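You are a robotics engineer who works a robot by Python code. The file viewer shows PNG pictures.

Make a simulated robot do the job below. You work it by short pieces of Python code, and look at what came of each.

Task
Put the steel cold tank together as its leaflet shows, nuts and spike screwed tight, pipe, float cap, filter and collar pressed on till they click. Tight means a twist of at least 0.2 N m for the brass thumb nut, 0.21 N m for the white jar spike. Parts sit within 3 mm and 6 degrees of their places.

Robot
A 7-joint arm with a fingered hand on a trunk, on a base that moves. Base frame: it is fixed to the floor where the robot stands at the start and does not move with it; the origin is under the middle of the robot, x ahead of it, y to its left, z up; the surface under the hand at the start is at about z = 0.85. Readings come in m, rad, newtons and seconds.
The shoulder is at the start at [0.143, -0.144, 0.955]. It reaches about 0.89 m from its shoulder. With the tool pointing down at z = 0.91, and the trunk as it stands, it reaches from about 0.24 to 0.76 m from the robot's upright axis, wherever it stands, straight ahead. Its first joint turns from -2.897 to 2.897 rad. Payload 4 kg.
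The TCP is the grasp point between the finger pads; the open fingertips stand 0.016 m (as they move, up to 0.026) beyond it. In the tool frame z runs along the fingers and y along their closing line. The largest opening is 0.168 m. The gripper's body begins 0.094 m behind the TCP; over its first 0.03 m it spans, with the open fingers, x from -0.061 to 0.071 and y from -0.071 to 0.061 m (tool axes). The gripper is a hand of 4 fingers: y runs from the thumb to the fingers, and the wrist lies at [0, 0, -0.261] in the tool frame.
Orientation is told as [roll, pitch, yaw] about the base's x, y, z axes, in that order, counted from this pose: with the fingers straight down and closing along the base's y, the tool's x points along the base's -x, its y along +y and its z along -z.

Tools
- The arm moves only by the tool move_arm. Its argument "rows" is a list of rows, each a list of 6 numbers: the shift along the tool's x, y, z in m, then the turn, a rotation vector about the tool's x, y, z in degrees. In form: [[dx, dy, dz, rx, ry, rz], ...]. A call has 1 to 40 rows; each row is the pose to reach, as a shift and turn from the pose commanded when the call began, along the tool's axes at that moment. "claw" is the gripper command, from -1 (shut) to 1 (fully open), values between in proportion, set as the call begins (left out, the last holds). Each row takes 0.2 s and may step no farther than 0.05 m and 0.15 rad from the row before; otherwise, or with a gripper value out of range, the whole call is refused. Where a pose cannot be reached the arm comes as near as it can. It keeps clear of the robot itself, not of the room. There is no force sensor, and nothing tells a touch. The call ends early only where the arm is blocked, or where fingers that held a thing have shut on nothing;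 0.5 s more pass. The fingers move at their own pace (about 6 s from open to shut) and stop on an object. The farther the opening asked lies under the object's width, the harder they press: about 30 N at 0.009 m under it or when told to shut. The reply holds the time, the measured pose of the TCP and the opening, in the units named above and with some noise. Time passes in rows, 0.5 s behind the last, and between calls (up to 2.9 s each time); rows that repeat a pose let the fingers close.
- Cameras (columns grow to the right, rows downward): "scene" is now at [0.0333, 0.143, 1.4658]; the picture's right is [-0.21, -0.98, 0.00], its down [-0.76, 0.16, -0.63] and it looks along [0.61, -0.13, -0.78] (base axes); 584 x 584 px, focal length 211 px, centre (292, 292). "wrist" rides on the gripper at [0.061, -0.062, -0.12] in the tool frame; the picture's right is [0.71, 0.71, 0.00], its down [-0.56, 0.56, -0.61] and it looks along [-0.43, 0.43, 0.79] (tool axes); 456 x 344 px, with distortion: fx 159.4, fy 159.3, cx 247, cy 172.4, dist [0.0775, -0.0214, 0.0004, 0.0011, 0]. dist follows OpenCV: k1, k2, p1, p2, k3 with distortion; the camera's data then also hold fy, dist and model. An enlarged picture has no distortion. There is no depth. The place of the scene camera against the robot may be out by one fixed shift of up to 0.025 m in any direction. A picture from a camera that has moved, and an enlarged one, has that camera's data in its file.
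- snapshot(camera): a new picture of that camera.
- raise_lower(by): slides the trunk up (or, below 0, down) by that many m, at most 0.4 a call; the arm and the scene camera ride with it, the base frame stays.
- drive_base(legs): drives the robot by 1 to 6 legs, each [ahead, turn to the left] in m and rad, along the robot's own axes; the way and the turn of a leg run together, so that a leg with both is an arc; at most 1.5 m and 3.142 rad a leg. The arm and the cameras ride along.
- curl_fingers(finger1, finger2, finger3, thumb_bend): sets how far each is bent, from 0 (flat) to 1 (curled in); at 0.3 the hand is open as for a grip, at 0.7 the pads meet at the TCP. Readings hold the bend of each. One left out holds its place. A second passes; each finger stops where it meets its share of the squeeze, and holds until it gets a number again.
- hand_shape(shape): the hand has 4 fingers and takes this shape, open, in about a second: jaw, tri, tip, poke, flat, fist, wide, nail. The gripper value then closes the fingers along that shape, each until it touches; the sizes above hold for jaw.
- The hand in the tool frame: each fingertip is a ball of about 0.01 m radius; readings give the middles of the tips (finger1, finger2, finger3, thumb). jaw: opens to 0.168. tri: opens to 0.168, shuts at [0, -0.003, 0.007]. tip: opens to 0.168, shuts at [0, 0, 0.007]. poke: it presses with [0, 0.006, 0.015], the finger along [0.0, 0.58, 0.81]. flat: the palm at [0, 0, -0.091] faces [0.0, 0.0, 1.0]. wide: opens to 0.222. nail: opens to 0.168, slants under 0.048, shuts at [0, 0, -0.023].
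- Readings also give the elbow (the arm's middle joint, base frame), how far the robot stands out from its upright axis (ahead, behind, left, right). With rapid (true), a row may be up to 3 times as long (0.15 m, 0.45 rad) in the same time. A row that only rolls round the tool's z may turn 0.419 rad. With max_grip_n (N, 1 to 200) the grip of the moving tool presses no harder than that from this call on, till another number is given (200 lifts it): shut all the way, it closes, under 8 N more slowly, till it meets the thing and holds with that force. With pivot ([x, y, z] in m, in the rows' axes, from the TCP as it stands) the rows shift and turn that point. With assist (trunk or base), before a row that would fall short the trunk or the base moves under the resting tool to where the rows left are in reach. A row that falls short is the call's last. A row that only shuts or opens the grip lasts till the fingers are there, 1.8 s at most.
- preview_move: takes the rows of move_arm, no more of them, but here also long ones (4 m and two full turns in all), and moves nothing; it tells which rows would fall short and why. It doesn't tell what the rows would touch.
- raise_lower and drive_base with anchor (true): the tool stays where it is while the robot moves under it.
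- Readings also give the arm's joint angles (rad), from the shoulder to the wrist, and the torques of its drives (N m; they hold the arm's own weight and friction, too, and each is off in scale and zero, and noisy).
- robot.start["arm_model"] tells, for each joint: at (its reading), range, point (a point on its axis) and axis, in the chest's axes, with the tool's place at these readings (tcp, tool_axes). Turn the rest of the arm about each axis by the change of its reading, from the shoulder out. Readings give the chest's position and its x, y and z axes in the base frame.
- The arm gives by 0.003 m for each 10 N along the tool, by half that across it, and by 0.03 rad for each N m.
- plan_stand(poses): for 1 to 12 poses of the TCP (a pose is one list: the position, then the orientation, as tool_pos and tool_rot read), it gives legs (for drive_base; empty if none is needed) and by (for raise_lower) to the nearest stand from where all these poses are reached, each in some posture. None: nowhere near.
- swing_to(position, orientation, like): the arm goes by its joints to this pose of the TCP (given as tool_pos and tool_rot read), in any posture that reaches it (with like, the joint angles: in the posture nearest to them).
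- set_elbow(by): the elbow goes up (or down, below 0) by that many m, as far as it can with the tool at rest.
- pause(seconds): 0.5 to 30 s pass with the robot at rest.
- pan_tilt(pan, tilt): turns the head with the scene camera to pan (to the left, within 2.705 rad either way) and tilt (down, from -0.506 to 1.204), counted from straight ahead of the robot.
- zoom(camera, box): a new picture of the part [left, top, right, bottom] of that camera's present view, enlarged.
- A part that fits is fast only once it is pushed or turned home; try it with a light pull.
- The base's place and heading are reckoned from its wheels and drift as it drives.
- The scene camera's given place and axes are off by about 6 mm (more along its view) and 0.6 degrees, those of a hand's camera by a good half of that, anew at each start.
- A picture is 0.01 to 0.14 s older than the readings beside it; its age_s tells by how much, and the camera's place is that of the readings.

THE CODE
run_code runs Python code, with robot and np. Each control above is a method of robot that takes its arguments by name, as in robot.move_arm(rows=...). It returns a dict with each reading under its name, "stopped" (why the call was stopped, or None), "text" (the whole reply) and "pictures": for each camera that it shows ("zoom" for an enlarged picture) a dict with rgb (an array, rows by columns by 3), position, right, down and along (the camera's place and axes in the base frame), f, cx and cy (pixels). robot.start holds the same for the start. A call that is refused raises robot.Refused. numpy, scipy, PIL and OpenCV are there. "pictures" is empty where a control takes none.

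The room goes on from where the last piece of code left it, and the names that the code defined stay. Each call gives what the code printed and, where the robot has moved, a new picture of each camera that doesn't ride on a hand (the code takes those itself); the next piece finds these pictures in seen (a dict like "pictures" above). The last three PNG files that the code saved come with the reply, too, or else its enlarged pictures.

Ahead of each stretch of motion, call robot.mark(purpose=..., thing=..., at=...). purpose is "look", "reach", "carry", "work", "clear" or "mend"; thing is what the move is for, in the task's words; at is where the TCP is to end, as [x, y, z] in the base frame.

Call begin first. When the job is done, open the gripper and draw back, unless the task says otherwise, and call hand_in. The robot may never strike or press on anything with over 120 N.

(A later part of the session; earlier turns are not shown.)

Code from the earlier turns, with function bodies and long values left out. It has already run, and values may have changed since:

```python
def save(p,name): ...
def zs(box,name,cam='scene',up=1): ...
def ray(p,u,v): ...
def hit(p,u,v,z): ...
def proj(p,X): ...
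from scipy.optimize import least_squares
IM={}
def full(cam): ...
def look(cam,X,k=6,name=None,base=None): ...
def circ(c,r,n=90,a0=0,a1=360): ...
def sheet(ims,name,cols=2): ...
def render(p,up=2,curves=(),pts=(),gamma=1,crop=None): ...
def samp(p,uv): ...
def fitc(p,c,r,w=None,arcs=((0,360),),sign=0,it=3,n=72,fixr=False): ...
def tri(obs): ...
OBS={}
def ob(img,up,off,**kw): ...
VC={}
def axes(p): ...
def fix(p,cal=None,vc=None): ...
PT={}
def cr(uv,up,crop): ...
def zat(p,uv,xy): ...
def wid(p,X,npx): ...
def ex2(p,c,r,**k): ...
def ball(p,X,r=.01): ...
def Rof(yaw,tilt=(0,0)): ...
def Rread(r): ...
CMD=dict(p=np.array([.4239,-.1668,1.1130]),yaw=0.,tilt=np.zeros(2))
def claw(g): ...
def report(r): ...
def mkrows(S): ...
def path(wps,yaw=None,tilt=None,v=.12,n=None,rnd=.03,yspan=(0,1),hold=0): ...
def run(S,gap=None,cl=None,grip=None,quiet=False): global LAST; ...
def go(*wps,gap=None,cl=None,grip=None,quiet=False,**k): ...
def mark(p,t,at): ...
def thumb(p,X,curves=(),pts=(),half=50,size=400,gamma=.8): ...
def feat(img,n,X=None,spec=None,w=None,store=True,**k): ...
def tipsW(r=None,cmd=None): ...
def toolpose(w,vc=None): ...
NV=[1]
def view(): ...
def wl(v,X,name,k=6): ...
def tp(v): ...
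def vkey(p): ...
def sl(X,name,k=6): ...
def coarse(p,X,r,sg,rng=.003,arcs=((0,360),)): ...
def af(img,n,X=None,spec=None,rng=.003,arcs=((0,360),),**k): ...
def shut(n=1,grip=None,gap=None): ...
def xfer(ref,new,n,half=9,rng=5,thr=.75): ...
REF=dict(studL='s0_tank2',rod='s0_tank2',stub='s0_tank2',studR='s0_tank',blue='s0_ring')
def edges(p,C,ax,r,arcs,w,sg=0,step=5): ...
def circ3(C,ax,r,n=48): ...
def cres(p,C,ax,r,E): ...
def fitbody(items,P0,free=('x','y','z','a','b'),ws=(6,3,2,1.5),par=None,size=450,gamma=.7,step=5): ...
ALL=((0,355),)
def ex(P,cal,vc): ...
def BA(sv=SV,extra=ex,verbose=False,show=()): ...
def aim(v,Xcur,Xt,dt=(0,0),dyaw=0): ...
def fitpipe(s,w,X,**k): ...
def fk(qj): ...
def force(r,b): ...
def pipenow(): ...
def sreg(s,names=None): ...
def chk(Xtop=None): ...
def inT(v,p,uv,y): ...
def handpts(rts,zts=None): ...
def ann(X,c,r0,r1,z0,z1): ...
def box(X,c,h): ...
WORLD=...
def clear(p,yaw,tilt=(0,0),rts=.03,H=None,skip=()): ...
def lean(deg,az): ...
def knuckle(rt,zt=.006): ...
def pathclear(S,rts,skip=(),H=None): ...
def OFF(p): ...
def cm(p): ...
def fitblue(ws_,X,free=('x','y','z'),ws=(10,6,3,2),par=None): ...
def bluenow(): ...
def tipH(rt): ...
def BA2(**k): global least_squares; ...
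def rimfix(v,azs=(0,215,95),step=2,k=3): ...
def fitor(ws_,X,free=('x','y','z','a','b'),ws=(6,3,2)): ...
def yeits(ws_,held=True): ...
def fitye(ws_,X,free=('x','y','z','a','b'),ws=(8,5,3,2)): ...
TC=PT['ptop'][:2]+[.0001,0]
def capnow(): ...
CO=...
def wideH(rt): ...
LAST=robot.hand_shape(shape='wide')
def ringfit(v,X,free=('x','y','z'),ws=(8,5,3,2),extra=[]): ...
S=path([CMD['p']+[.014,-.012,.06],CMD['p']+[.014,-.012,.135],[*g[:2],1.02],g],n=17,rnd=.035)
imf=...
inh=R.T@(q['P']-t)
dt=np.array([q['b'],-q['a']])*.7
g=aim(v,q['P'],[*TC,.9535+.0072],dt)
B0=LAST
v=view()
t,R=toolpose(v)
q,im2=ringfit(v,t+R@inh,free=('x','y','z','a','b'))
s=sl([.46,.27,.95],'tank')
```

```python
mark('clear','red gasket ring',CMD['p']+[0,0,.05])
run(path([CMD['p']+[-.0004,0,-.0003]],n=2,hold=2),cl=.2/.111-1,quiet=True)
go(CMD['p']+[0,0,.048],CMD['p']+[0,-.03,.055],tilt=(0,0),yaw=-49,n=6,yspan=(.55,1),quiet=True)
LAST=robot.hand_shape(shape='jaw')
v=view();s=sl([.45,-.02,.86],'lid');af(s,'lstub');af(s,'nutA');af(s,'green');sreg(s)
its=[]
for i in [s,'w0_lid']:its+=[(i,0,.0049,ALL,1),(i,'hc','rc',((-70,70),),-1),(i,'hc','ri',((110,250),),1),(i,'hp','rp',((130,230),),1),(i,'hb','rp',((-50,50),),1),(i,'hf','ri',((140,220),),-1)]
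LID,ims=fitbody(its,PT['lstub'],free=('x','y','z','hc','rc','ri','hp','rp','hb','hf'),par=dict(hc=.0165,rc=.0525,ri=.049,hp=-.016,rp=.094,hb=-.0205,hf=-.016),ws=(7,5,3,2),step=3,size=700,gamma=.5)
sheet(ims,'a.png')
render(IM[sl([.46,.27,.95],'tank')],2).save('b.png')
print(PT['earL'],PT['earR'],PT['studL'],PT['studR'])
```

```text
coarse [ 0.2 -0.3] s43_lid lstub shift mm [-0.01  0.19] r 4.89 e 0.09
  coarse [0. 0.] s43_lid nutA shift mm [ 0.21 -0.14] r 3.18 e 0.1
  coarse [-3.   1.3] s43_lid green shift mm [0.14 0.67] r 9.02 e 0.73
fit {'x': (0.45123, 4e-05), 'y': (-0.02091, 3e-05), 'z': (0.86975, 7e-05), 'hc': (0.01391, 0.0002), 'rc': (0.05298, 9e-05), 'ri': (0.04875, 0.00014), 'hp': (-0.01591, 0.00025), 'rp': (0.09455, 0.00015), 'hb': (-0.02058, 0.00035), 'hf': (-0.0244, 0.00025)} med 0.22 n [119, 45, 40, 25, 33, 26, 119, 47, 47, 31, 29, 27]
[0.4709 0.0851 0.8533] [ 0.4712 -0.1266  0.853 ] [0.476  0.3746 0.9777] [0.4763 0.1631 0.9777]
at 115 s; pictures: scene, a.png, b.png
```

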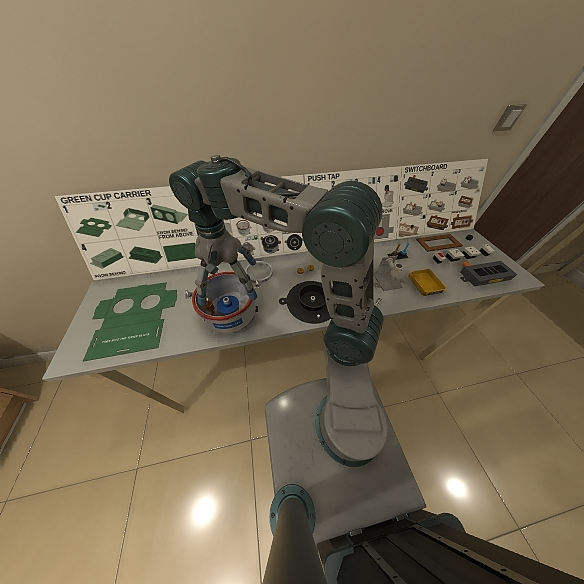

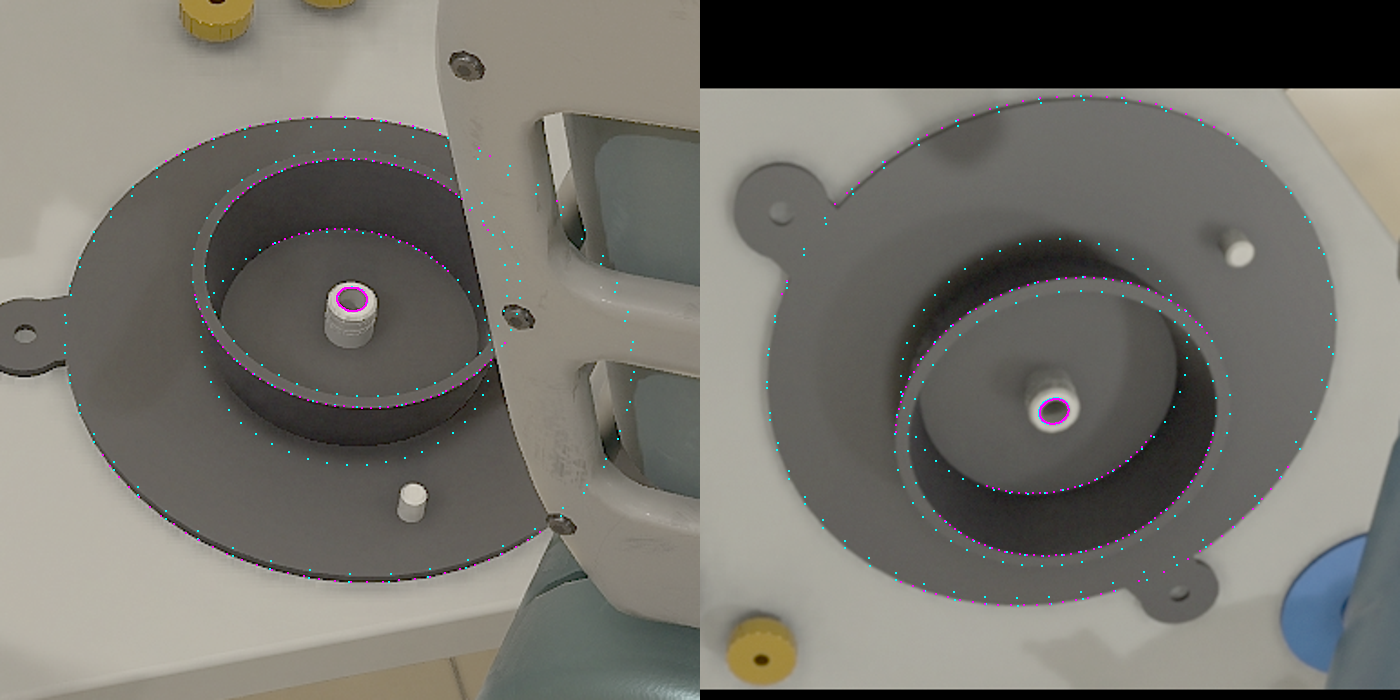

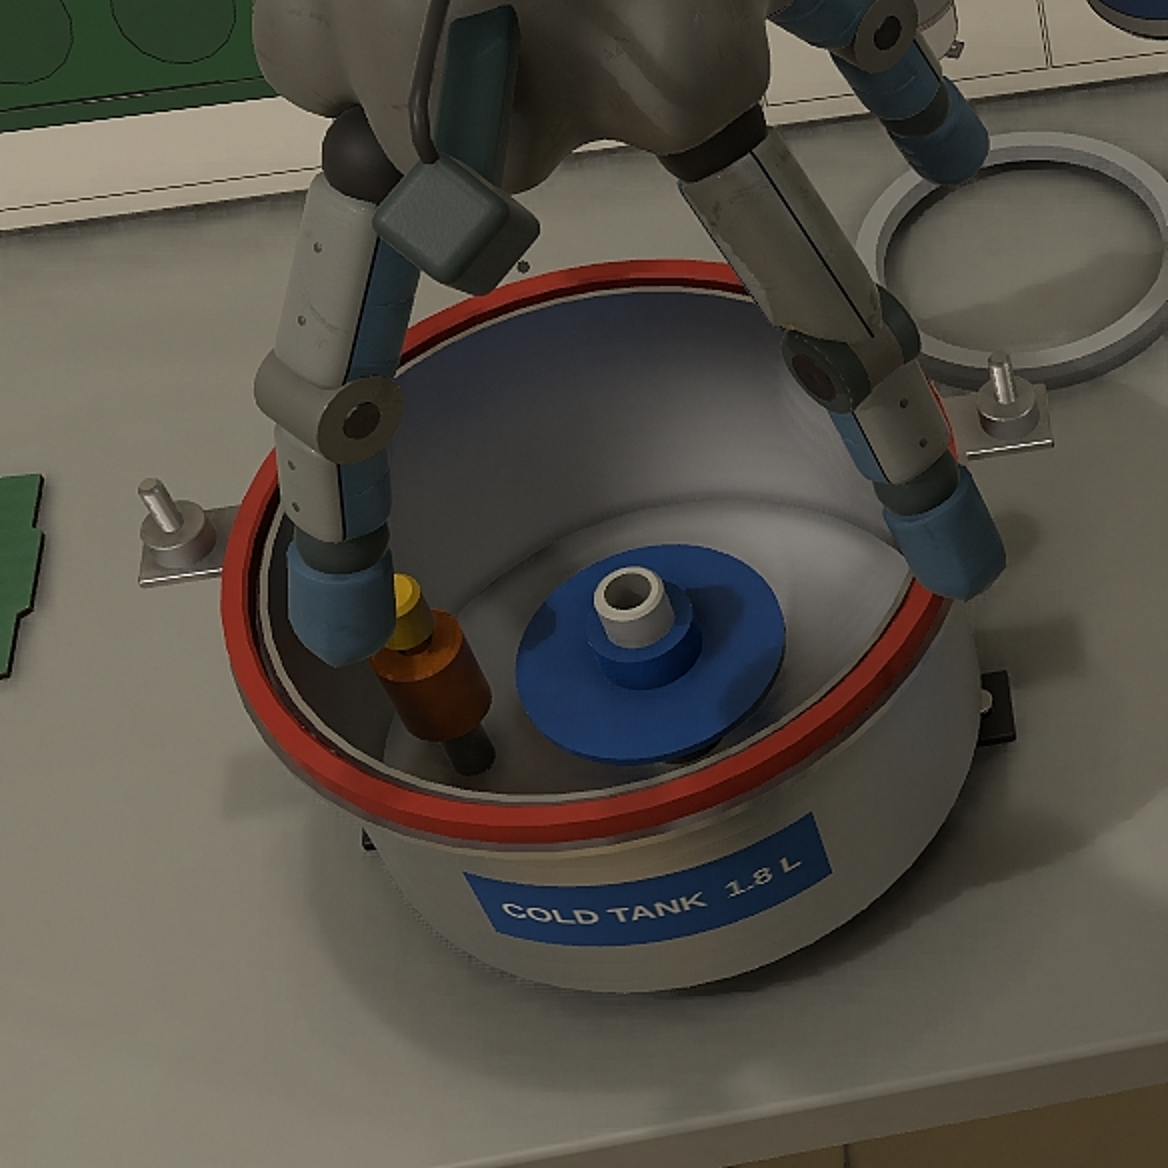

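```python
del OBS[('s43_lid','green')];sreg('s43_lid')
def OFF(p): return np.array([-.0004,-.0001,-.001])
g=cm(np.r_[PT['lstub'][:2],.875]);mark('reach','black lid',g)
S=path([[*g[:2],1.02],g+[0,0,.035]],yaw=25,n=17,rnd=.06,yspan=(0,.8));print(pathclear(S,.075))
run(S,gap=.122)
v=view();tp(v);render(fix(v),3,pts=proj(fix(v),[PT[n] for n in ['lstub','earL','earR','vent']]),gamma=.7).save('a.png')
```

```text
((0.0209, 'lid', 'd0'), 16)
stopped: None | t 118.9 pos [0.4505, -0.0208, 0.9095] rot [0.0, -0.002, 0.439] err mm [-1.1 -0.3 -1.5] gap 0.1226
  tips [[0.0695, -0.0005, 0.007], [-0.0004, 0.07, 0.0067], [-0.0714, 0.0006, 0.0072], [-0.0002, -0.07, 0.0065]] bend [0.41, 0.41, 0.41, 0.41]
  q [0.846, -1.203, 0.012, 2.131, 0.0, 0.997, -1.653] tau [0.35, -0.22, -9.7, -5.0, -0.15, 0.02, 0.09] chest [0.0005, -0.0006, 1.0344]
w44 tool [ 0.4505 -0.0194  0.9102] minus cmd mm [-1.11  1.07 -0.83] rot mrad [ 0.8 -0.4  2.1]
at 119 s; pictures: scene, a.png
```

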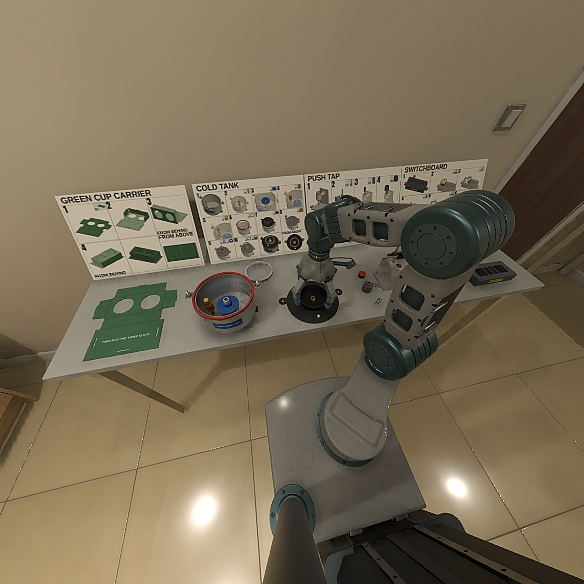

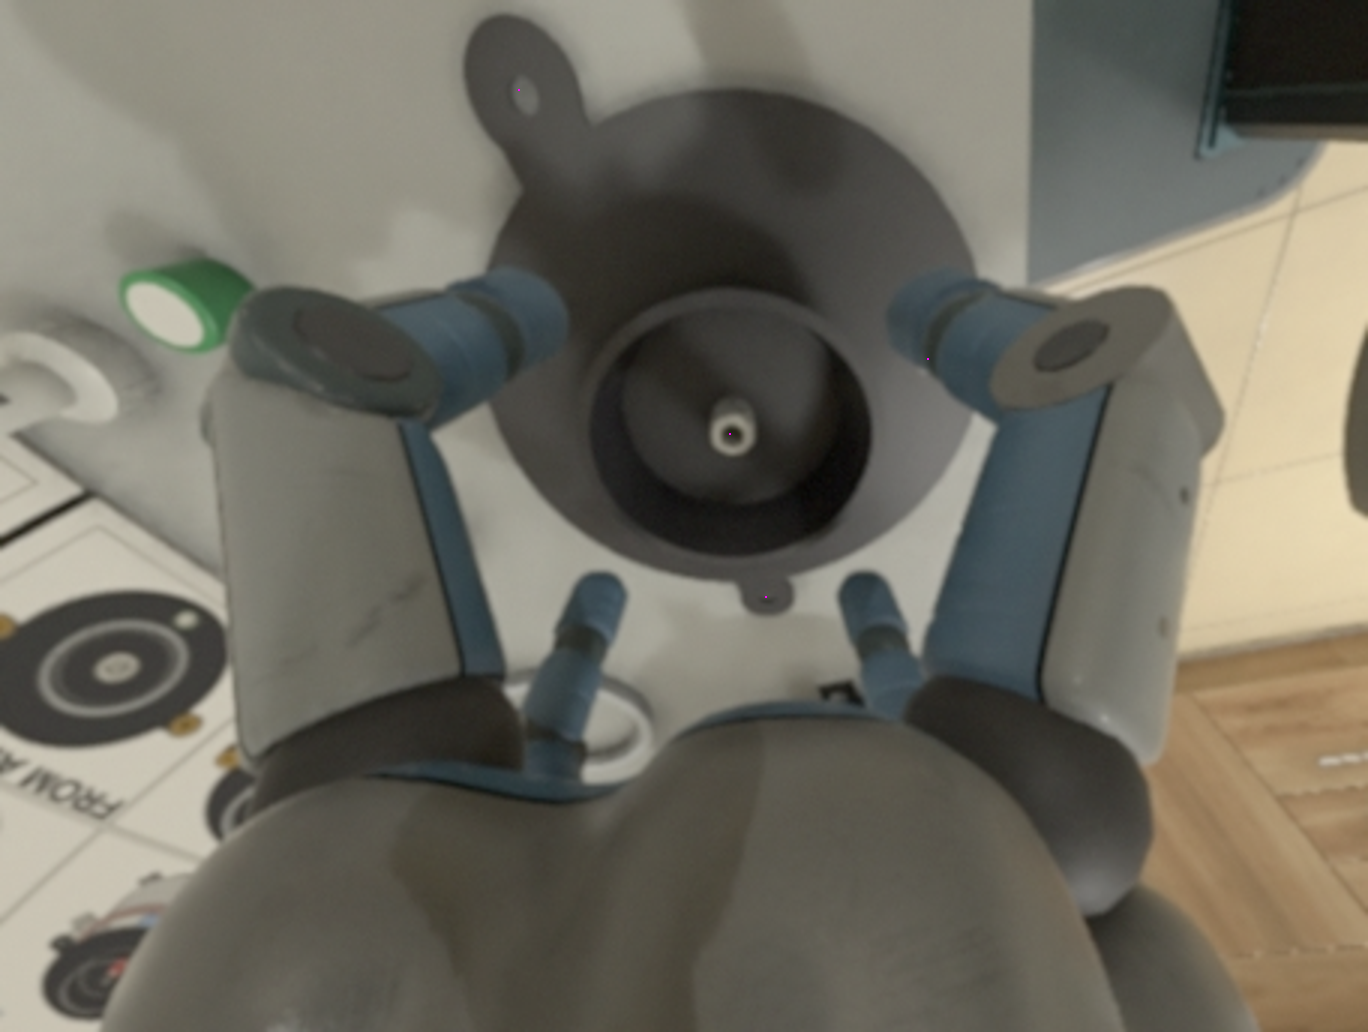

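```python
ims=[af(wl(v,PT[n],n),n,rng=.003) for n in ['lstub','green']];sreg(v)
ims.append(af(wl(v,PT['earR'],'earR'),'earR',spec=(.004,0),rng=.002))
ims.append(af(v+'_earR','earRo',PT['earR'],spec=(.015,1),rng=.001,arcs=((170,370),),store=False,w=.0015))
ims.append(af(wl(v,PT['earL'],'earL'),'earL',spec=(.015,1),rng=.001,arcs=((-10,170),),w=.0015))
t,R=tp(v);g=aim(v,t,np.r_[PT['lstub'][:2],.875]);B0=LAST
go(g+[0,0,.02],g,n=5,quiet=True)
shut(grip=25);force(LAST,B0)
v=view();tp(v);render(fix(v),3,pts=proj(fix(v),[PT[n] for n in ['lstub','earL','earR','vent']]),gamma=.7).save('a.png');sheet(ims,'b.png',5)
```

```text
coarse [-0.3  1. ] w44_lstub lstub shift mm [ 0.01 -0.04] r 4.87 e 0.07
  coarse [-0.7  1.2] w44_green green shift mm [-0.08  0.04] r 8.97 e 0.03
  coarse [ 0.2 -0. ] w44_earR earR shift mm [-0.05 -0.  ] r 3.87 e 0.11
  coarse [ 0.1 -0.1] w44_earR earRo shift mm [0.03 0.07] r 15.0 e 0.05
  coarse [ 0.2 -0.3] w44_earL earL shift mm [-0.02  0.11] r 14.87 e 0.04
w44 tool [ 0.4507 -0.0205  0.9106] minus cmd mm [-0.92 -0.07 -0.36] rot mrad [ 0.4 -0.6  1.7]
stopped: None | t 122.4 pos [0.4511, -0.0198, 0.8741] rot [0.0, -0.002, 0.439] err mm [-1.   0.7 -1.3] gap 0.0926
  tips [[0.056, -0.0011, 0.0073], [0.0009, 0.0575, 0.0062], [-0.0564, -0.0001, 0.0076], [0.0, -0.055, 0.0063]] bend [0.48, 0.47, 0.48, 0.48]
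  q [0.846, -1.201, 0.084, 2.19, 0.0, 0.866, -1.653] tau [0.69, -0.36, -10.3, -5.29, -0.16, 0.08, 0.07] chest [0.0005, -0.0006, 1.0344]
  force by the hand N [-0.3 -0.1  1.9] twist -0.02
w45 tool [ 0.4514 -0.0185  0.8734] minus cmd mm [-0.79  2.02 -1.93] rot mrad [ 3.7 -0.7  0.9]
at 122 s; pictures: scene, a.png, b.png
```

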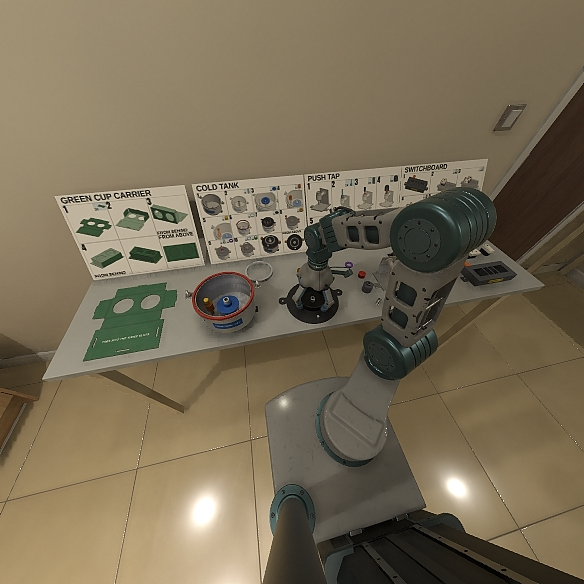

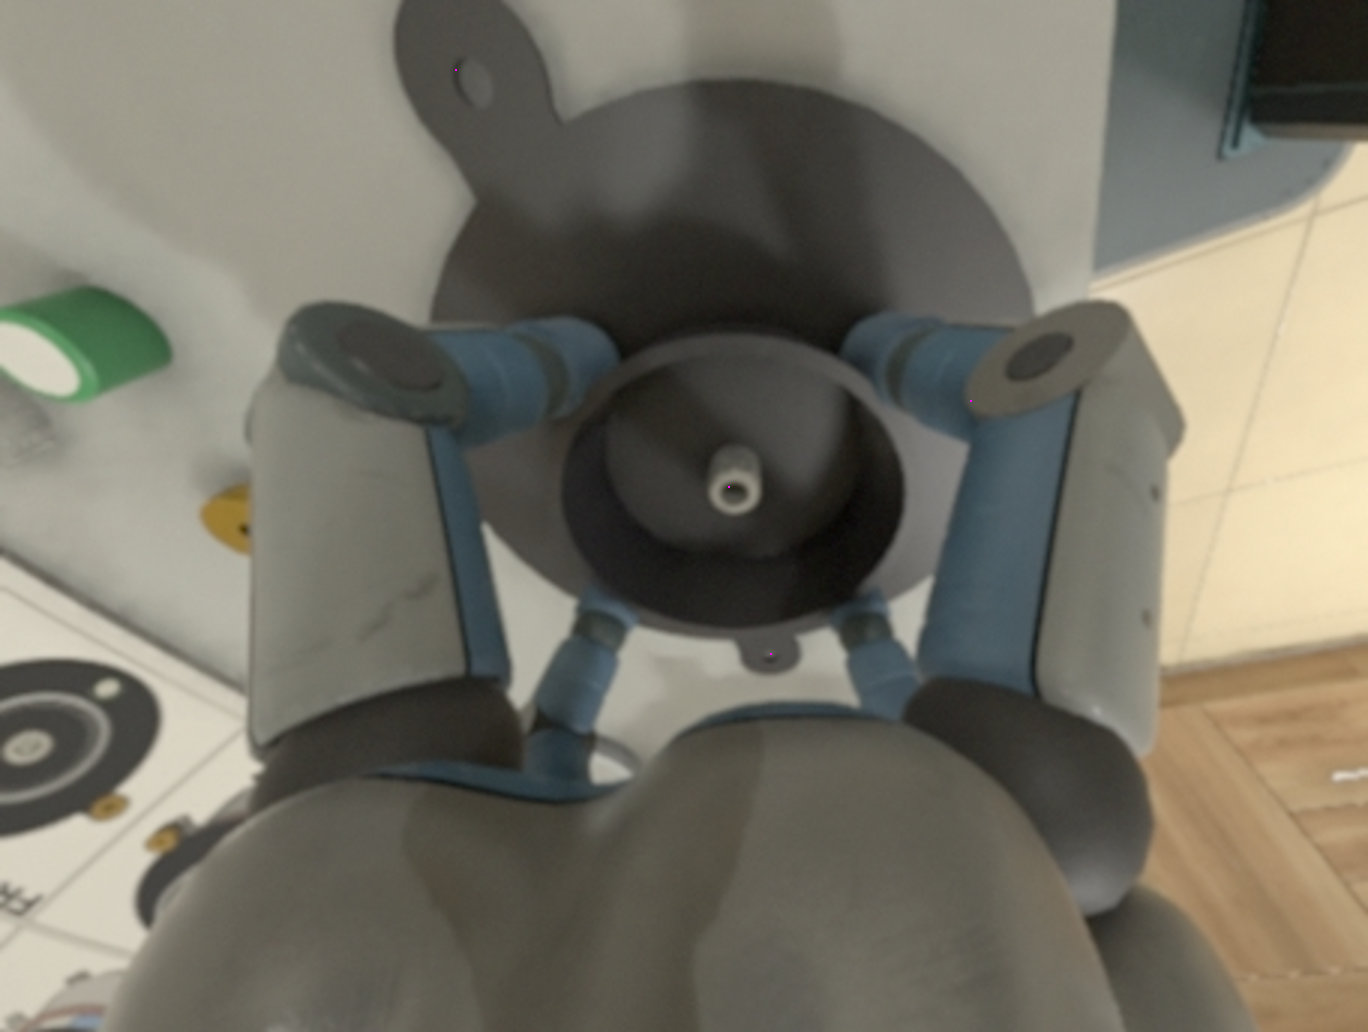

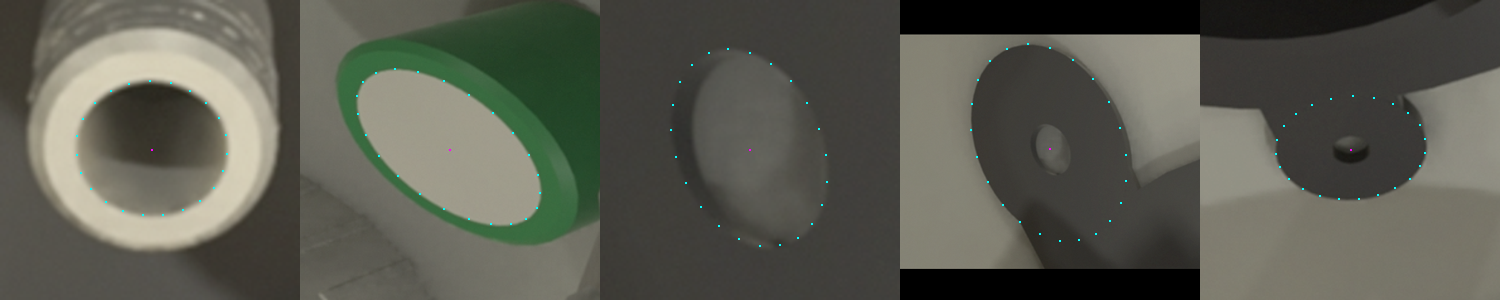

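```python
g=cm([*TC,1.014]);mark('carry','black lid',[*TC,.988])
S=path([CMD['p']+[0,0,.16],[*g[:2],1.035],g],n=19,rnd=.04);print(np.round(S[:,:3],3)[5:10])
run(S)
v=view();t,R=tp(v);d=t-np.r_[PT['lstub'][:2],.875]
render(fix(v),3,pts=proj(fix(v),[PT[n]+d for n in ['lstub','earL','earR']]+[PT['studR'],PT['studL']]),gamma=.7).save('a.png')
s=sl([.46,.27,.97],'tank');render(IM[s],2,gamma=.8).save('b.png')
sheet([render(IM[wl(v,PT[n]+d,n)],1.5,gamma=.7) for n in ['earR','earL']],'c.png')
```

```text
[[ 0.452 -0.02   0.987]
 [ 0.452 -0.016  1.017]
 [ 0.453  0.009  1.034]
 [ 0.453  0.042  1.035]
 [ 0.454  0.075  1.035]]
stopped: None | t 126.6 pos [0.4544, 0.2704, 1.0145] rot [-0.001, 0.0, 0.436] err mm [-2.2  1.5 -0.5] gap 0.0926
  tips [[0.056, -0.0011, 0.0073], [0.0009, 0.0575, 0.0062], [-0.0551, -0.0003, 0.0074], [0.0, -0.055, 0.0063]] bend [0.48, 0.47, 0.48, 0.48]
  q [0.234, -1.161, 0.246, 1.468, 0.007, 1.428, -1.089] tau [0.38, -0.56, -14.06, -5.85, -0.24, 0.03, 0.1] chest [0.0005, -0.0006, 1.0345]
w46 tool [0.4553 0.2712 1.0149] minus cmd mm [-1.35  2.33 -0.12] rot mrad [ 0.4 -1.4  1.6]
at 127 s; pictures: scene, a.png, b.png, c.png
```

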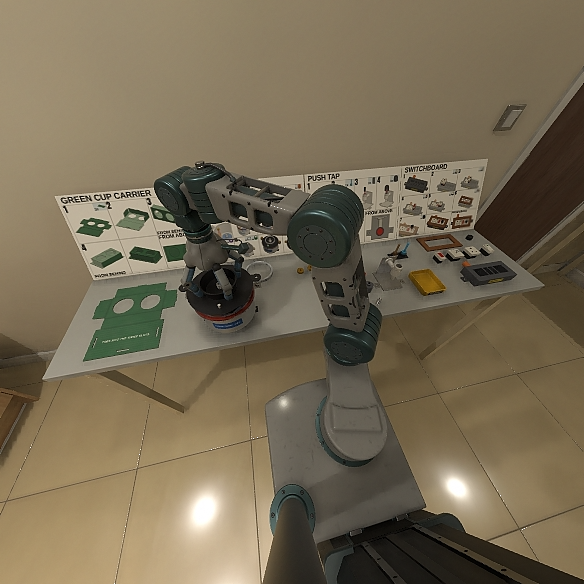

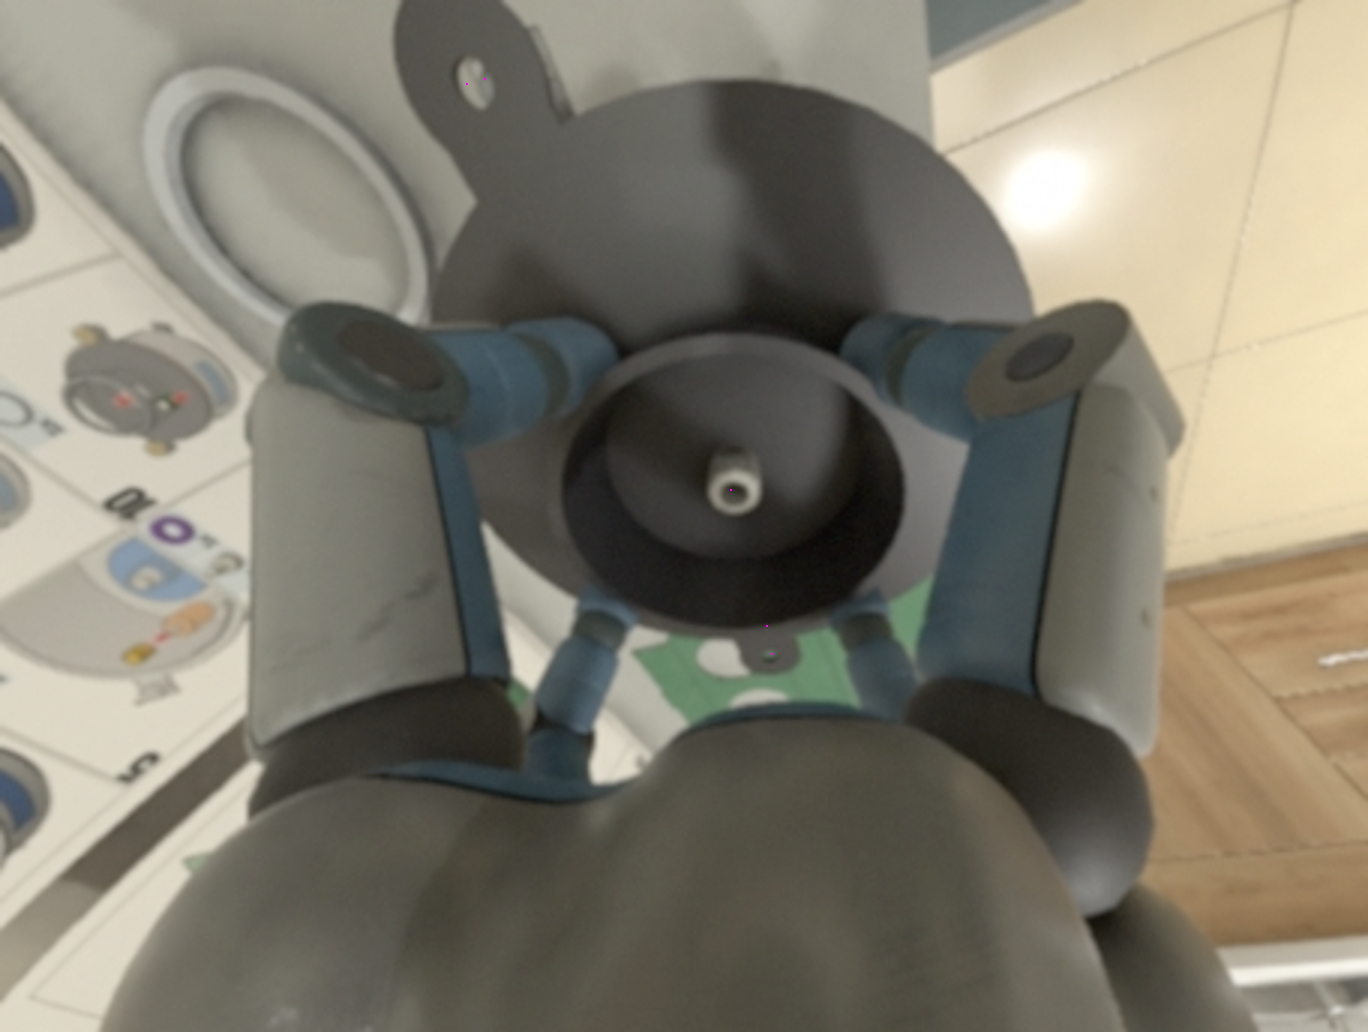

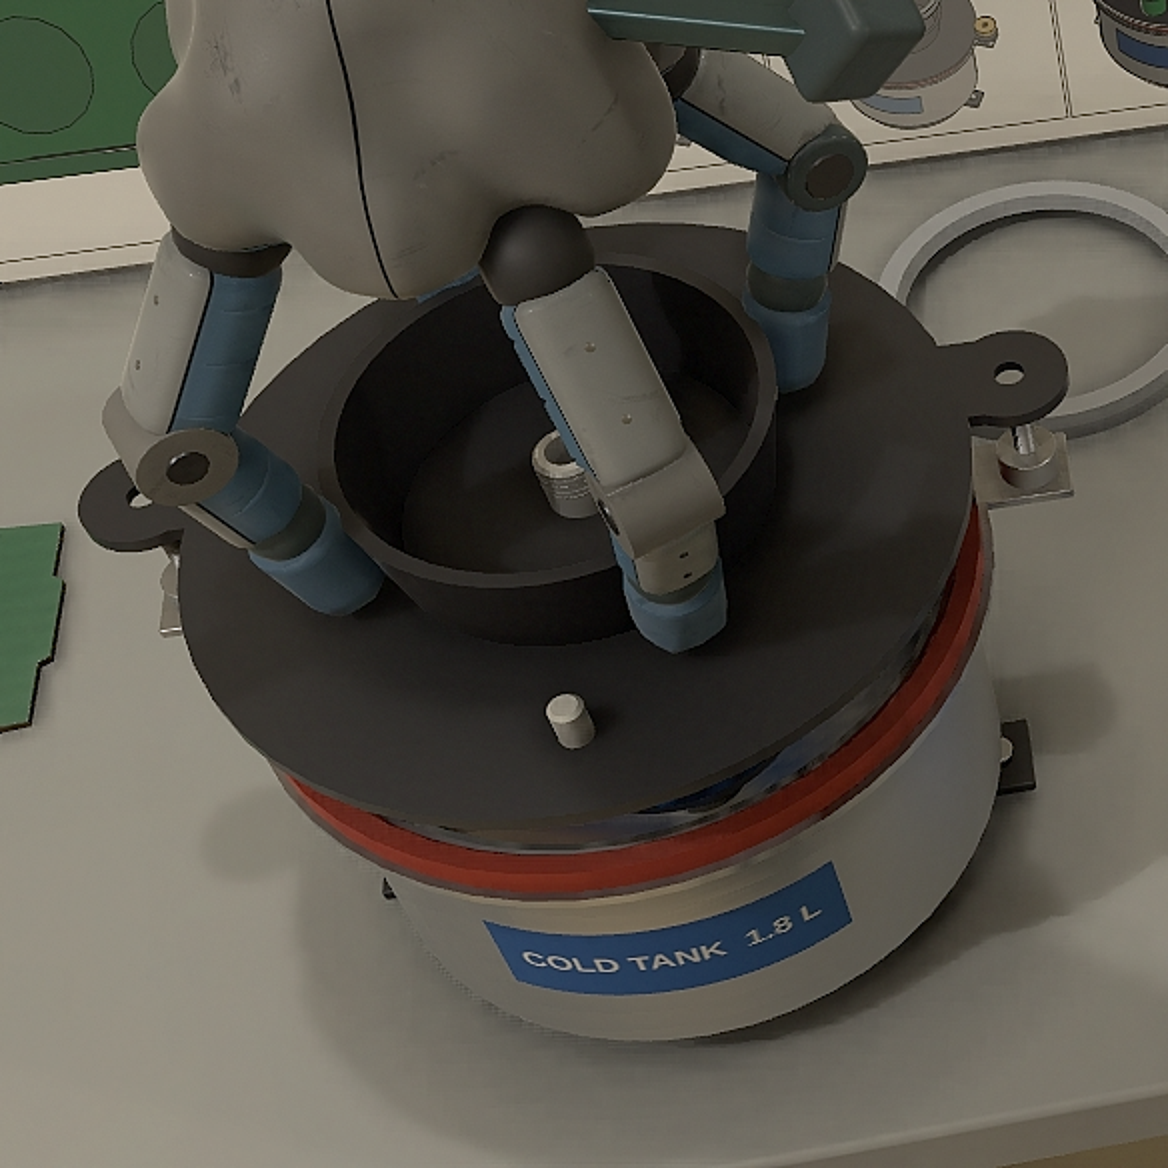

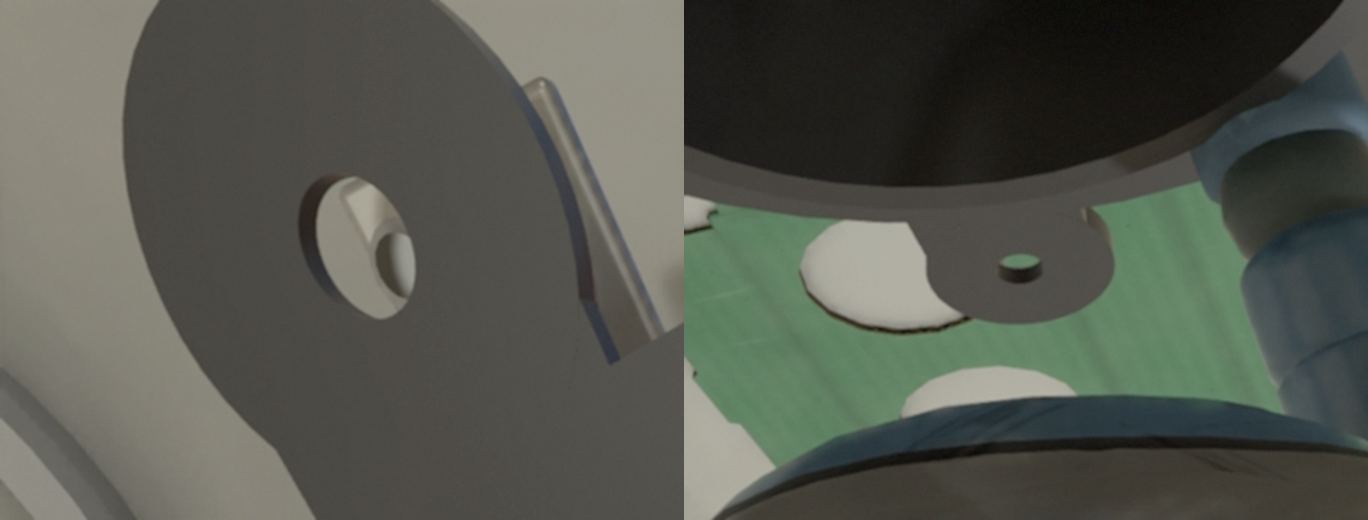

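```python
p=fix('s16_tank');p5=fix('s5_hand')
for n,(uv,z) in dict(lab1=((510,908),.905),lab2=((775,852),.905),foot=((985,698),.853),plate=((1036,433),.953)).items():
    X=hit(p5,*np.array(uv)/2,z);PT[n]=X;OBS[('s5_hand',n)]=np.array(uv)/2;REF[n]='s5_hand'
FIXED=['lab1','lab2','foot','plate']
def sfix(s,names=FIXED):
    for n in names:xfer(REF[n],s,n)
    sreg(s,list(names)+['studL','studR'])
    for n in names:OBS.pop((s,n),None)
sfix(s)
ims=[af(v+'_earR','studR',hit(fix(v+'_earR'),404/1.5,266/1.5,PT['studR'][2]),spec=(.002,0),arcs=((-100,70),),fixr=True,rng=.0007)]
PT['collar']=CO['P'];ims.append(af(wl(v,PT['collar'],'collar',2.5),'collar',spec=(.0559,-1),rng=.004,fixr=True))
sreg(v);t,R=tp(v);d=t-np.r_[PT['lstub'][:2],.875]
PT['hR']=PT['earR']+d;PT['hL']=PT['earL']+d
ims+=[af(v+'_earR','hR',spec=(.015,1),arcs=((250,380),),fixr=True),af(v+'_earL','hL',spec=(.0149,1),arcs=((-10,170),),fixr=True),
      af(s,'hR',spec=(.015,1),arcs=((270,370),),fixr=True),af(s,'hL',spec=(.015,1),arcs=((20,110),),fixr=True)]
sheet(ims,'a.png',3)
for n,m in (('hR','studR'),('hL','studL')):
    X,e=tri([(fix(i),uv) for (i,k),uv in OBS.items() if k==n]);PT[n]=X;print(n,X,np.round(np.array(e)*1e3,2),X-PT[m])
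print(np.linalg.norm(PT['hR']-PT['hL']),np.linalg.norm(PT['studR']-PT['studL']))
```

```text
xfer lab1 [-0.09 -0.02] 1.0
xfer lab2 [-0.04 -0.02] 0.98
xfer foot [ 0.02 -0.14] 0.95
xfer plate [0.24 0.  ] 0.71
  coarse [ 0.2 -0.2] w46_earR studR shift mm [-0.04  0.14] r 2.0 e 0.05
  coarse [0.7 1.5] w46_collar collar shift mm [0.01 0.52] r 55.9 e 0.22
w46 tool [0.4549 0.2697 1.0147] minus cmd mm [-1.72  0.77 -0.35] rot mrad [-0.6 -1.2  0.6]
  coarse [-1.2 -0.1] w46_earR hR shift mm [0.05 0.05] r 15.0 e 0.07
  coarse [1.7 1. ] w46_earL hL shift mm [-0.02  0.01] r 14.9 e 0.14
  coarse [-0.7  0.3] s46_tank hR shift mm [-0.18  0.01] r 15.0 e 0.1
  coarse [ 1.4 -0.5] s46_tank hL shift mm [-0.23  0.19] r 15.0 e 0.07
hR [0.4734 0.1638 0.9934] [0.11 0.11] [-0.0029  0.0008  0.0157]
hL [0.4756 0.375  0.9936] [0.39 0.39] [-0.0004  0.0004  0.0158]
0.21116751667618772 0.21150849148449355
at 127 s; pictures: a.png
```

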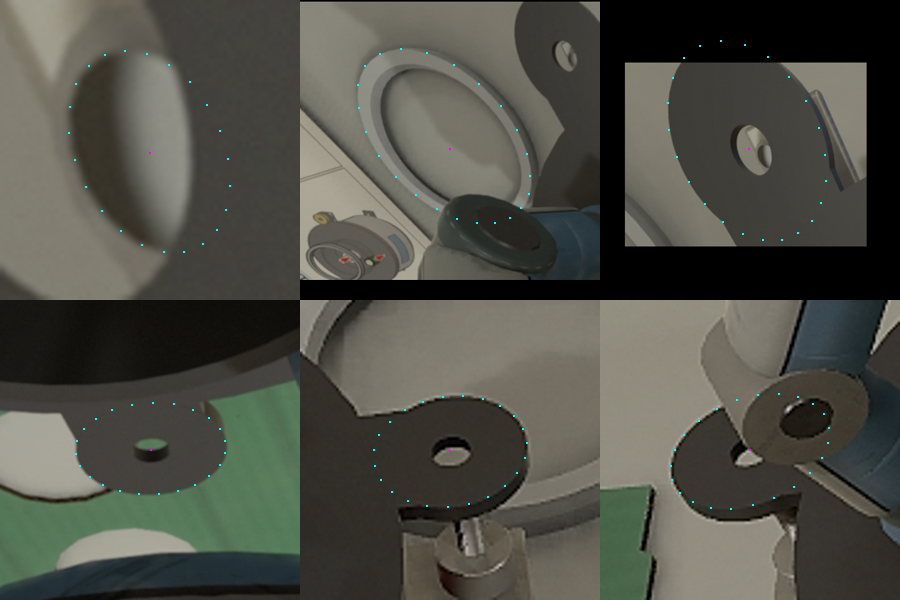

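```python
def local(v,fixed,free,extra=None):
    k=vkey(IM[v]);O=[(i,n,uv) for (i,n),uv in OBS.items() if (vkey(IM[i])==k and n in fixed) or n in free];F={i:fix(i) for i,n,uv in O}
    def f(x):
        P={**{n:PT[n] for n in fixed},**dict(zip(free,x[6:].reshape(-1,3)))}
        return np.r_[np.concatenate([(proj(fix(i,None,{k:x[:6]}) if vkey(IM[i])==k else F[i],P[n])[0]-uv)/.3 for i,n,uv in O]),x[:3]/.001,x[3:6]/.0012,extra(P) if extra else []]
    s=least_squares(f,np.r_[VC.get(k,np.zeros(6)),np.concatenate([PT[n] for n in free])],x_scale=1e-3);VC[k]=s.x[:6];PT.update(zip(free,s.x[6:].reshape(-1,3)));print('res',np.round(s.fun,1))
local(v,['studR','collar'],['hR','hL'],lambda P:[(np.linalg.norm(P['hR']-P['hL'])-.2115)/.0002]);t,R=tp(v)
eR,eL=PT['hR']-PT['studR'],PT['hL']-PT['studL'];print(eR,eL)
dy=np.degrees((eL[0]-eR[0])/.2115);mid=(PT['hR']+PT['hL'])/2;ms=(PT['studR']+PT['studL'])/2
inR,inL=R.T@(PT['hR']-t),R.T@(PT['hL']-t)
g=aim(v,mid,ms+[0,0,.0045+.002],dyaw=dy);print(dy,g)
for k in [k for k in OBS if k[1] in('hR','hL')]:del OBS[k]
go(g,yaw=CMD['yaw']+dy,n=3)
def lidnow():
    v=view();t,R=toolpose(v);s=sl([.46,.27,.97],'tank');sfix(s);a=wl(v,t+R@inR,'earR');b=wl(v,t+R@inL,'earL')
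    ims=[af(wl(v,PT['collar'],'collar',2.5),'collar',spec=(.0559,-1),rng=.004,fixr=True)];sreg(v)
    ims.append(af(a,'studR',spec=(.002,0),fixr=True,rng=.0012));sreg(v);t,R=toolpose(v);PT['hR']=t+R@inR;PT['hL']=t+R@inL
    ims+=[af(a,'hR',spec=(.015,1),arcs=((250,380),),fixr=True,rng=.001),af(b,'hL',spec=(.0149,1),arcs=((-10,170),),fixr=True,rng=.001),af(s,'hR',spec=(.015,1),arcs=((270,370),),fixr=True,rng=.001),af(s,'hL',spec=(.015,1),arcs=((20,110),),fixr=True,rng=.001)]
    local(v,['studR','collar'],['hR','hL'],lambda P:[(np.linalg.norm(P['hR']-P['hL'])-.2115)/.0002]);tp(v)
    print('R',PT['hR']-PT['studR'],'L',PT['hL']-PT['studL']);sheet(ims,'a.png',3)
    for k in [k for k in OBS if k[1] in('hR','hL')]:del OBS[k]
    return v
v=lidnow()
```

```text
res [-0.1 -0.1 -0.6 -0.1  0.1  0.1  0.  -0.2  1.  -0.6 -0.4 -0.3 -0.3 -1.5 -1.1 -1.4 -0.7 -0.4 -0.2]
w46 tool [0.4551 0.2695 1.0136] minus cmd mm [-1.49  0.62 -1.35] rot mrad [-1.2 -2.3  1.1]
[-0.0029  0.0007  0.0157] [0.     0.0006 0.0149]
0.8034159835192137 [0.4581 0.268  1.0062]
stopped: None | t 127.6 pos [0.4586, 0.2686, 1.0053] rot [-0.001, -0.002, 0.447] err mm [ 0.5  0.6 -0.9] gap 0.0926
  tips [[0.056, -0.0011, 0.0073], [0.0009, 0.0575, 0.0062], [-0.0551, -0.0003, 0.0074], [0.0, -0.055, 0.0063]] bend [0.48, 0.47, 0.48, 0.48]
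  q [0.244, -1.164, 0.257, 1.485, 0.005, 1.4, -1.103] tau [0.81, -0.38, -14.76, -5.92, -0.08, 0.09, 0.07] chest [0.0005, -0.0005, 1.0345]
xfer lab1 [ 0.26 -0.01] 1.0
xfer lab2 [ 0.15 -0.04] 0.98
xfer foot [ 0.08 -0.01] 0.96
xfer plate [0.48 0.  ] 0.68
  coarse [-0.9  1.4] w47_collar collar shift mm [0.47 0.08] r 55.9 e 0.05
  coarse [ 0.6 -0.3] w47_earR studR shift mm [-0.69  0.25] r 2.0 e 0.13
  coarse [-0.1  0.1] w47_earR hR shift mm [-0.08  0.02] r 15.0 e 0.05
  coarse [0.1 0.1] w47_earL hL shift mm [-0.05 -0.1 ] r 14.9 e 0.07
  coarse [-0.1  0.4] s47_tank hR shift mm [-0.2  -0.26] r 15.0 e 0.13
  coarse [-0.5  0.5] s47_tank hL shift mm [ 0.32 -0.5 ] r 15.0 e 0.08
res [-0.2 -0.3 -0.1  0.   0.1  0.   0.  -0.   0.4 -0.3 -0.  -0.1  0.3 -1.1  0.  -0.7 -0.3 -0.4  0.1]
w47 tool [0.4578 0.2689 1.0048] minus cmd mm [-0.22  0.88 -1.38] rot mrad [-0.8 -2.6 -4.1]
R [0.0005 0.0003 0.007 ] L [0.0019 0.0003 0.006 ]
at 128 s; pictures: scene, a.png
```

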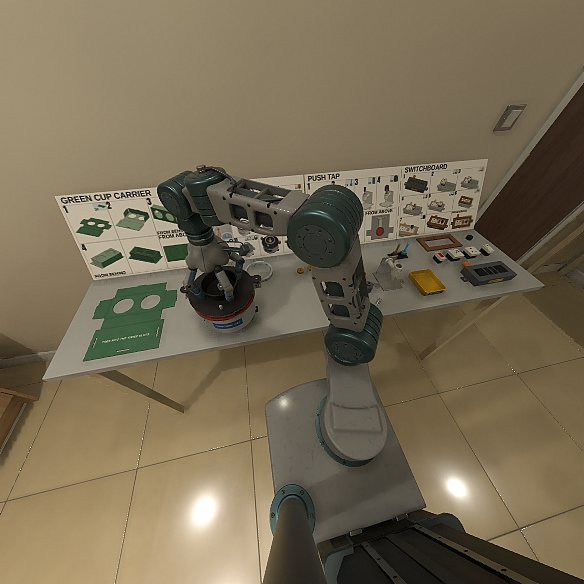

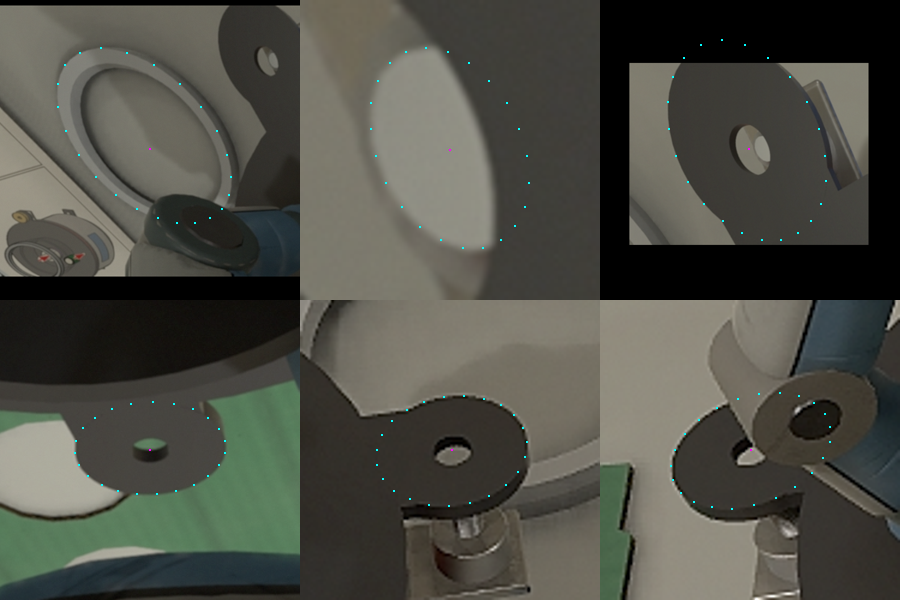

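```python
eR,eL=PT['hR']-PT['studR'],PT['hL']-PT['studL'];dy=np.degrees((eL[0]-eR[0])/.2115);B0=LAST
g=aim(v,(PT['hR']+PT['hL'])/2,ms+[-.0001,0,.0005],dyaw=dy)
S=path([g+[0,0,.0058],g],yaw=CMD['yaw']+dy,n=5,rnd=.0005,yspan=(0,.2));S[0,:2]=g[:2];S[1,:2]=g[:2]
run(S);force(LAST,B0);v=lidnow()
```

```text
stopped: None | t 129.2 pos [0.4574, 0.2676, 1.0007] rot [-0.002, -0.003, 0.456] err mm [0.7 0.1 0.5] gap 0.0926
  tips [[0.056, -0.0011, 0.0073], [0.0009, 0.0575, 0.0062], [-0.0551, -0.0003, 0.0074], [0.0, -0.055, 0.0063]] bend [0.48, 0.47, 0.48, 0.48]
  q [0.253, -1.175, 0.253, 1.506, 0.005, 1.381, -1.11] tau [0.47, -0.24, -14.4, -5.95, -0.13, 0.15, 0.07] chest [0.0005, -0.0005, 1.0345]
  force by the hand N [-0.3  0.  -0.3] twist 0.0
xfer lab1 [0.24 0.  ] 0.99
xfer lab2 [ 0.12 -0.01] 0.98
xfer foot [ 0.08 -0.05] 0.95
xfer plate [0.49 0.  ] 0.66
  coarse [0.6 2.1] w48_collar collar shift mm [-0.19 -0.79] r 55.9 e 0.15
  coarse [ 0.2 -0.1] w48_earR studR shift mm [ 0.05 -0.11] r 2.0 e 0.35
  coarse [-0.3  0.1] w48_earR hR shift mm [0.08 0.04] r 15.0 e 0.09
  coarse [0.1 0.1] w48_earL hL shift mm [-0.06 -0.06] r 14.9 e 0.06
  coarse [-1.  -0.1] s48_tank hR shift mm [0.   0.02] r 15.0 e 0.15
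  coarse [-1.  -0.5] s48_tank hL shift mm [-0.53 -0.4 ] r 15.0 e 0.09
res [-1.2  0.2  0.   0.   0.1  0.1  0.2 -0.4  0.5 -0.4 -0.4 -0.9 -0.4 -0.8 -1.3 -2.  -1.6  0.1  0.1]
w48 tool [0.4564 0.2673 0.9995] minus cmd mm [-0.33 -0.25 -0.76] rot mrad [ 0.1 -2.  -2.2]
R [-0.     -0.0011  0.0014] L [-0.0005 -0.001   0.0007]
at 129 s; pictures: scene, a.png
```

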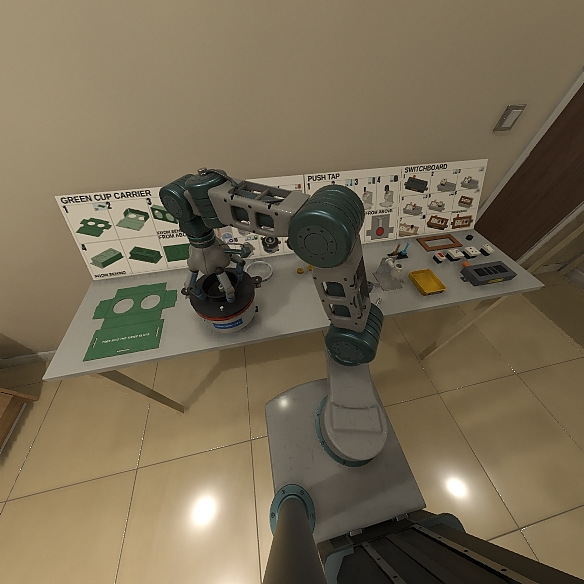

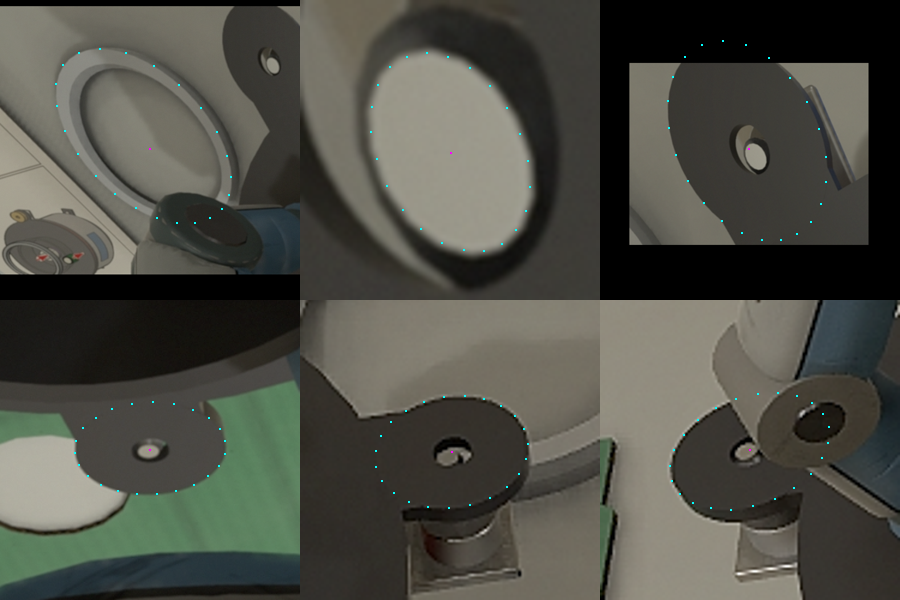

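```python
go(CMD['p']+[.0001,.0006,-.0137],n=5);force(LAST,B0);v=lidnow()
render(IM['s%d_tank'%NV[0]],2,gamma=.8).save('b.png')
```

```text
stopped: None | t 130.7 pos [0.4565, 0.2686, 0.9859] rot [0.0, -0.001, 0.456] err mm [-0.3  0.5 -0.6] gap 0.0926
  tips [[0.056, -0.0011, 0.0073], [0.0009, 0.0575, 0.0062], [-0.0551, -0.0003, 0.0074], [0.0, -0.055, 0.0063]] bend [0.48, 0.47, 0.48, 0.48]
  q [0.262, -1.183, 0.265, 1.536, -0.007, 1.339, -1.098] tau [0.74, -0.15, -13.61, -5.7, -0.18, 0.06, 0.12] chest [0.0004, -0.0006, 1.0345]
  force by the hand N [-0.1  0.3 -1.9] twist 0.05
xfer lab1 [-0.06 -0.03] 0.99
xfer lab2 [-0.01 -0.02] 0.98
xfer foot [-0.01 -0.14] 0.96
xfer plate [ 0.57 -0.  ] 0.49
  coarse [-1.1  1.2] w49_collar collar shift mm [0.31 0.34] r 55.9 e 0.28
  coarse [ 0.8 -0.1] w49_earR studR shift mm [-0.13  0.17] r 2.0 e 0.13
  coarse [-0.3  0.3] w49_earR hR shift mm [-0.01 -0.07] r 15.0 e 0.06
  coarse [0.1 0.3] w49_earL hL shift mm [-0.04  0.07] r 14.9 e 0.08
  coarse [-0.5 -0. ] s49_tank hR shift mm [-0.29  0.14] r 15.0 e 0.15
  coarse [-0.5  0. ] s49_tank hL shift mm [-0.2  -0.36] r 15.0 e 0.12
res [-1.   0.6  0.  -0.1  0.1  0.1  0.1 -0.3  0.7 -0.4 -0.4 -0.6 -0.6 -1.2  0.2 -1.2 -1.7  0.4 -0.1]
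w49 tool [0.4562 0.2682 0.9863] minus cmd mm [-0.64  0.09 -0.22] rot mrad [ 1.1 -0.3 -2.8]
R [-0.0003 -0.0001 -0.0121] L [-0.0007 -0.0001 -0.0121]
at 131 s; pictures: scene, a.png, b.png
```

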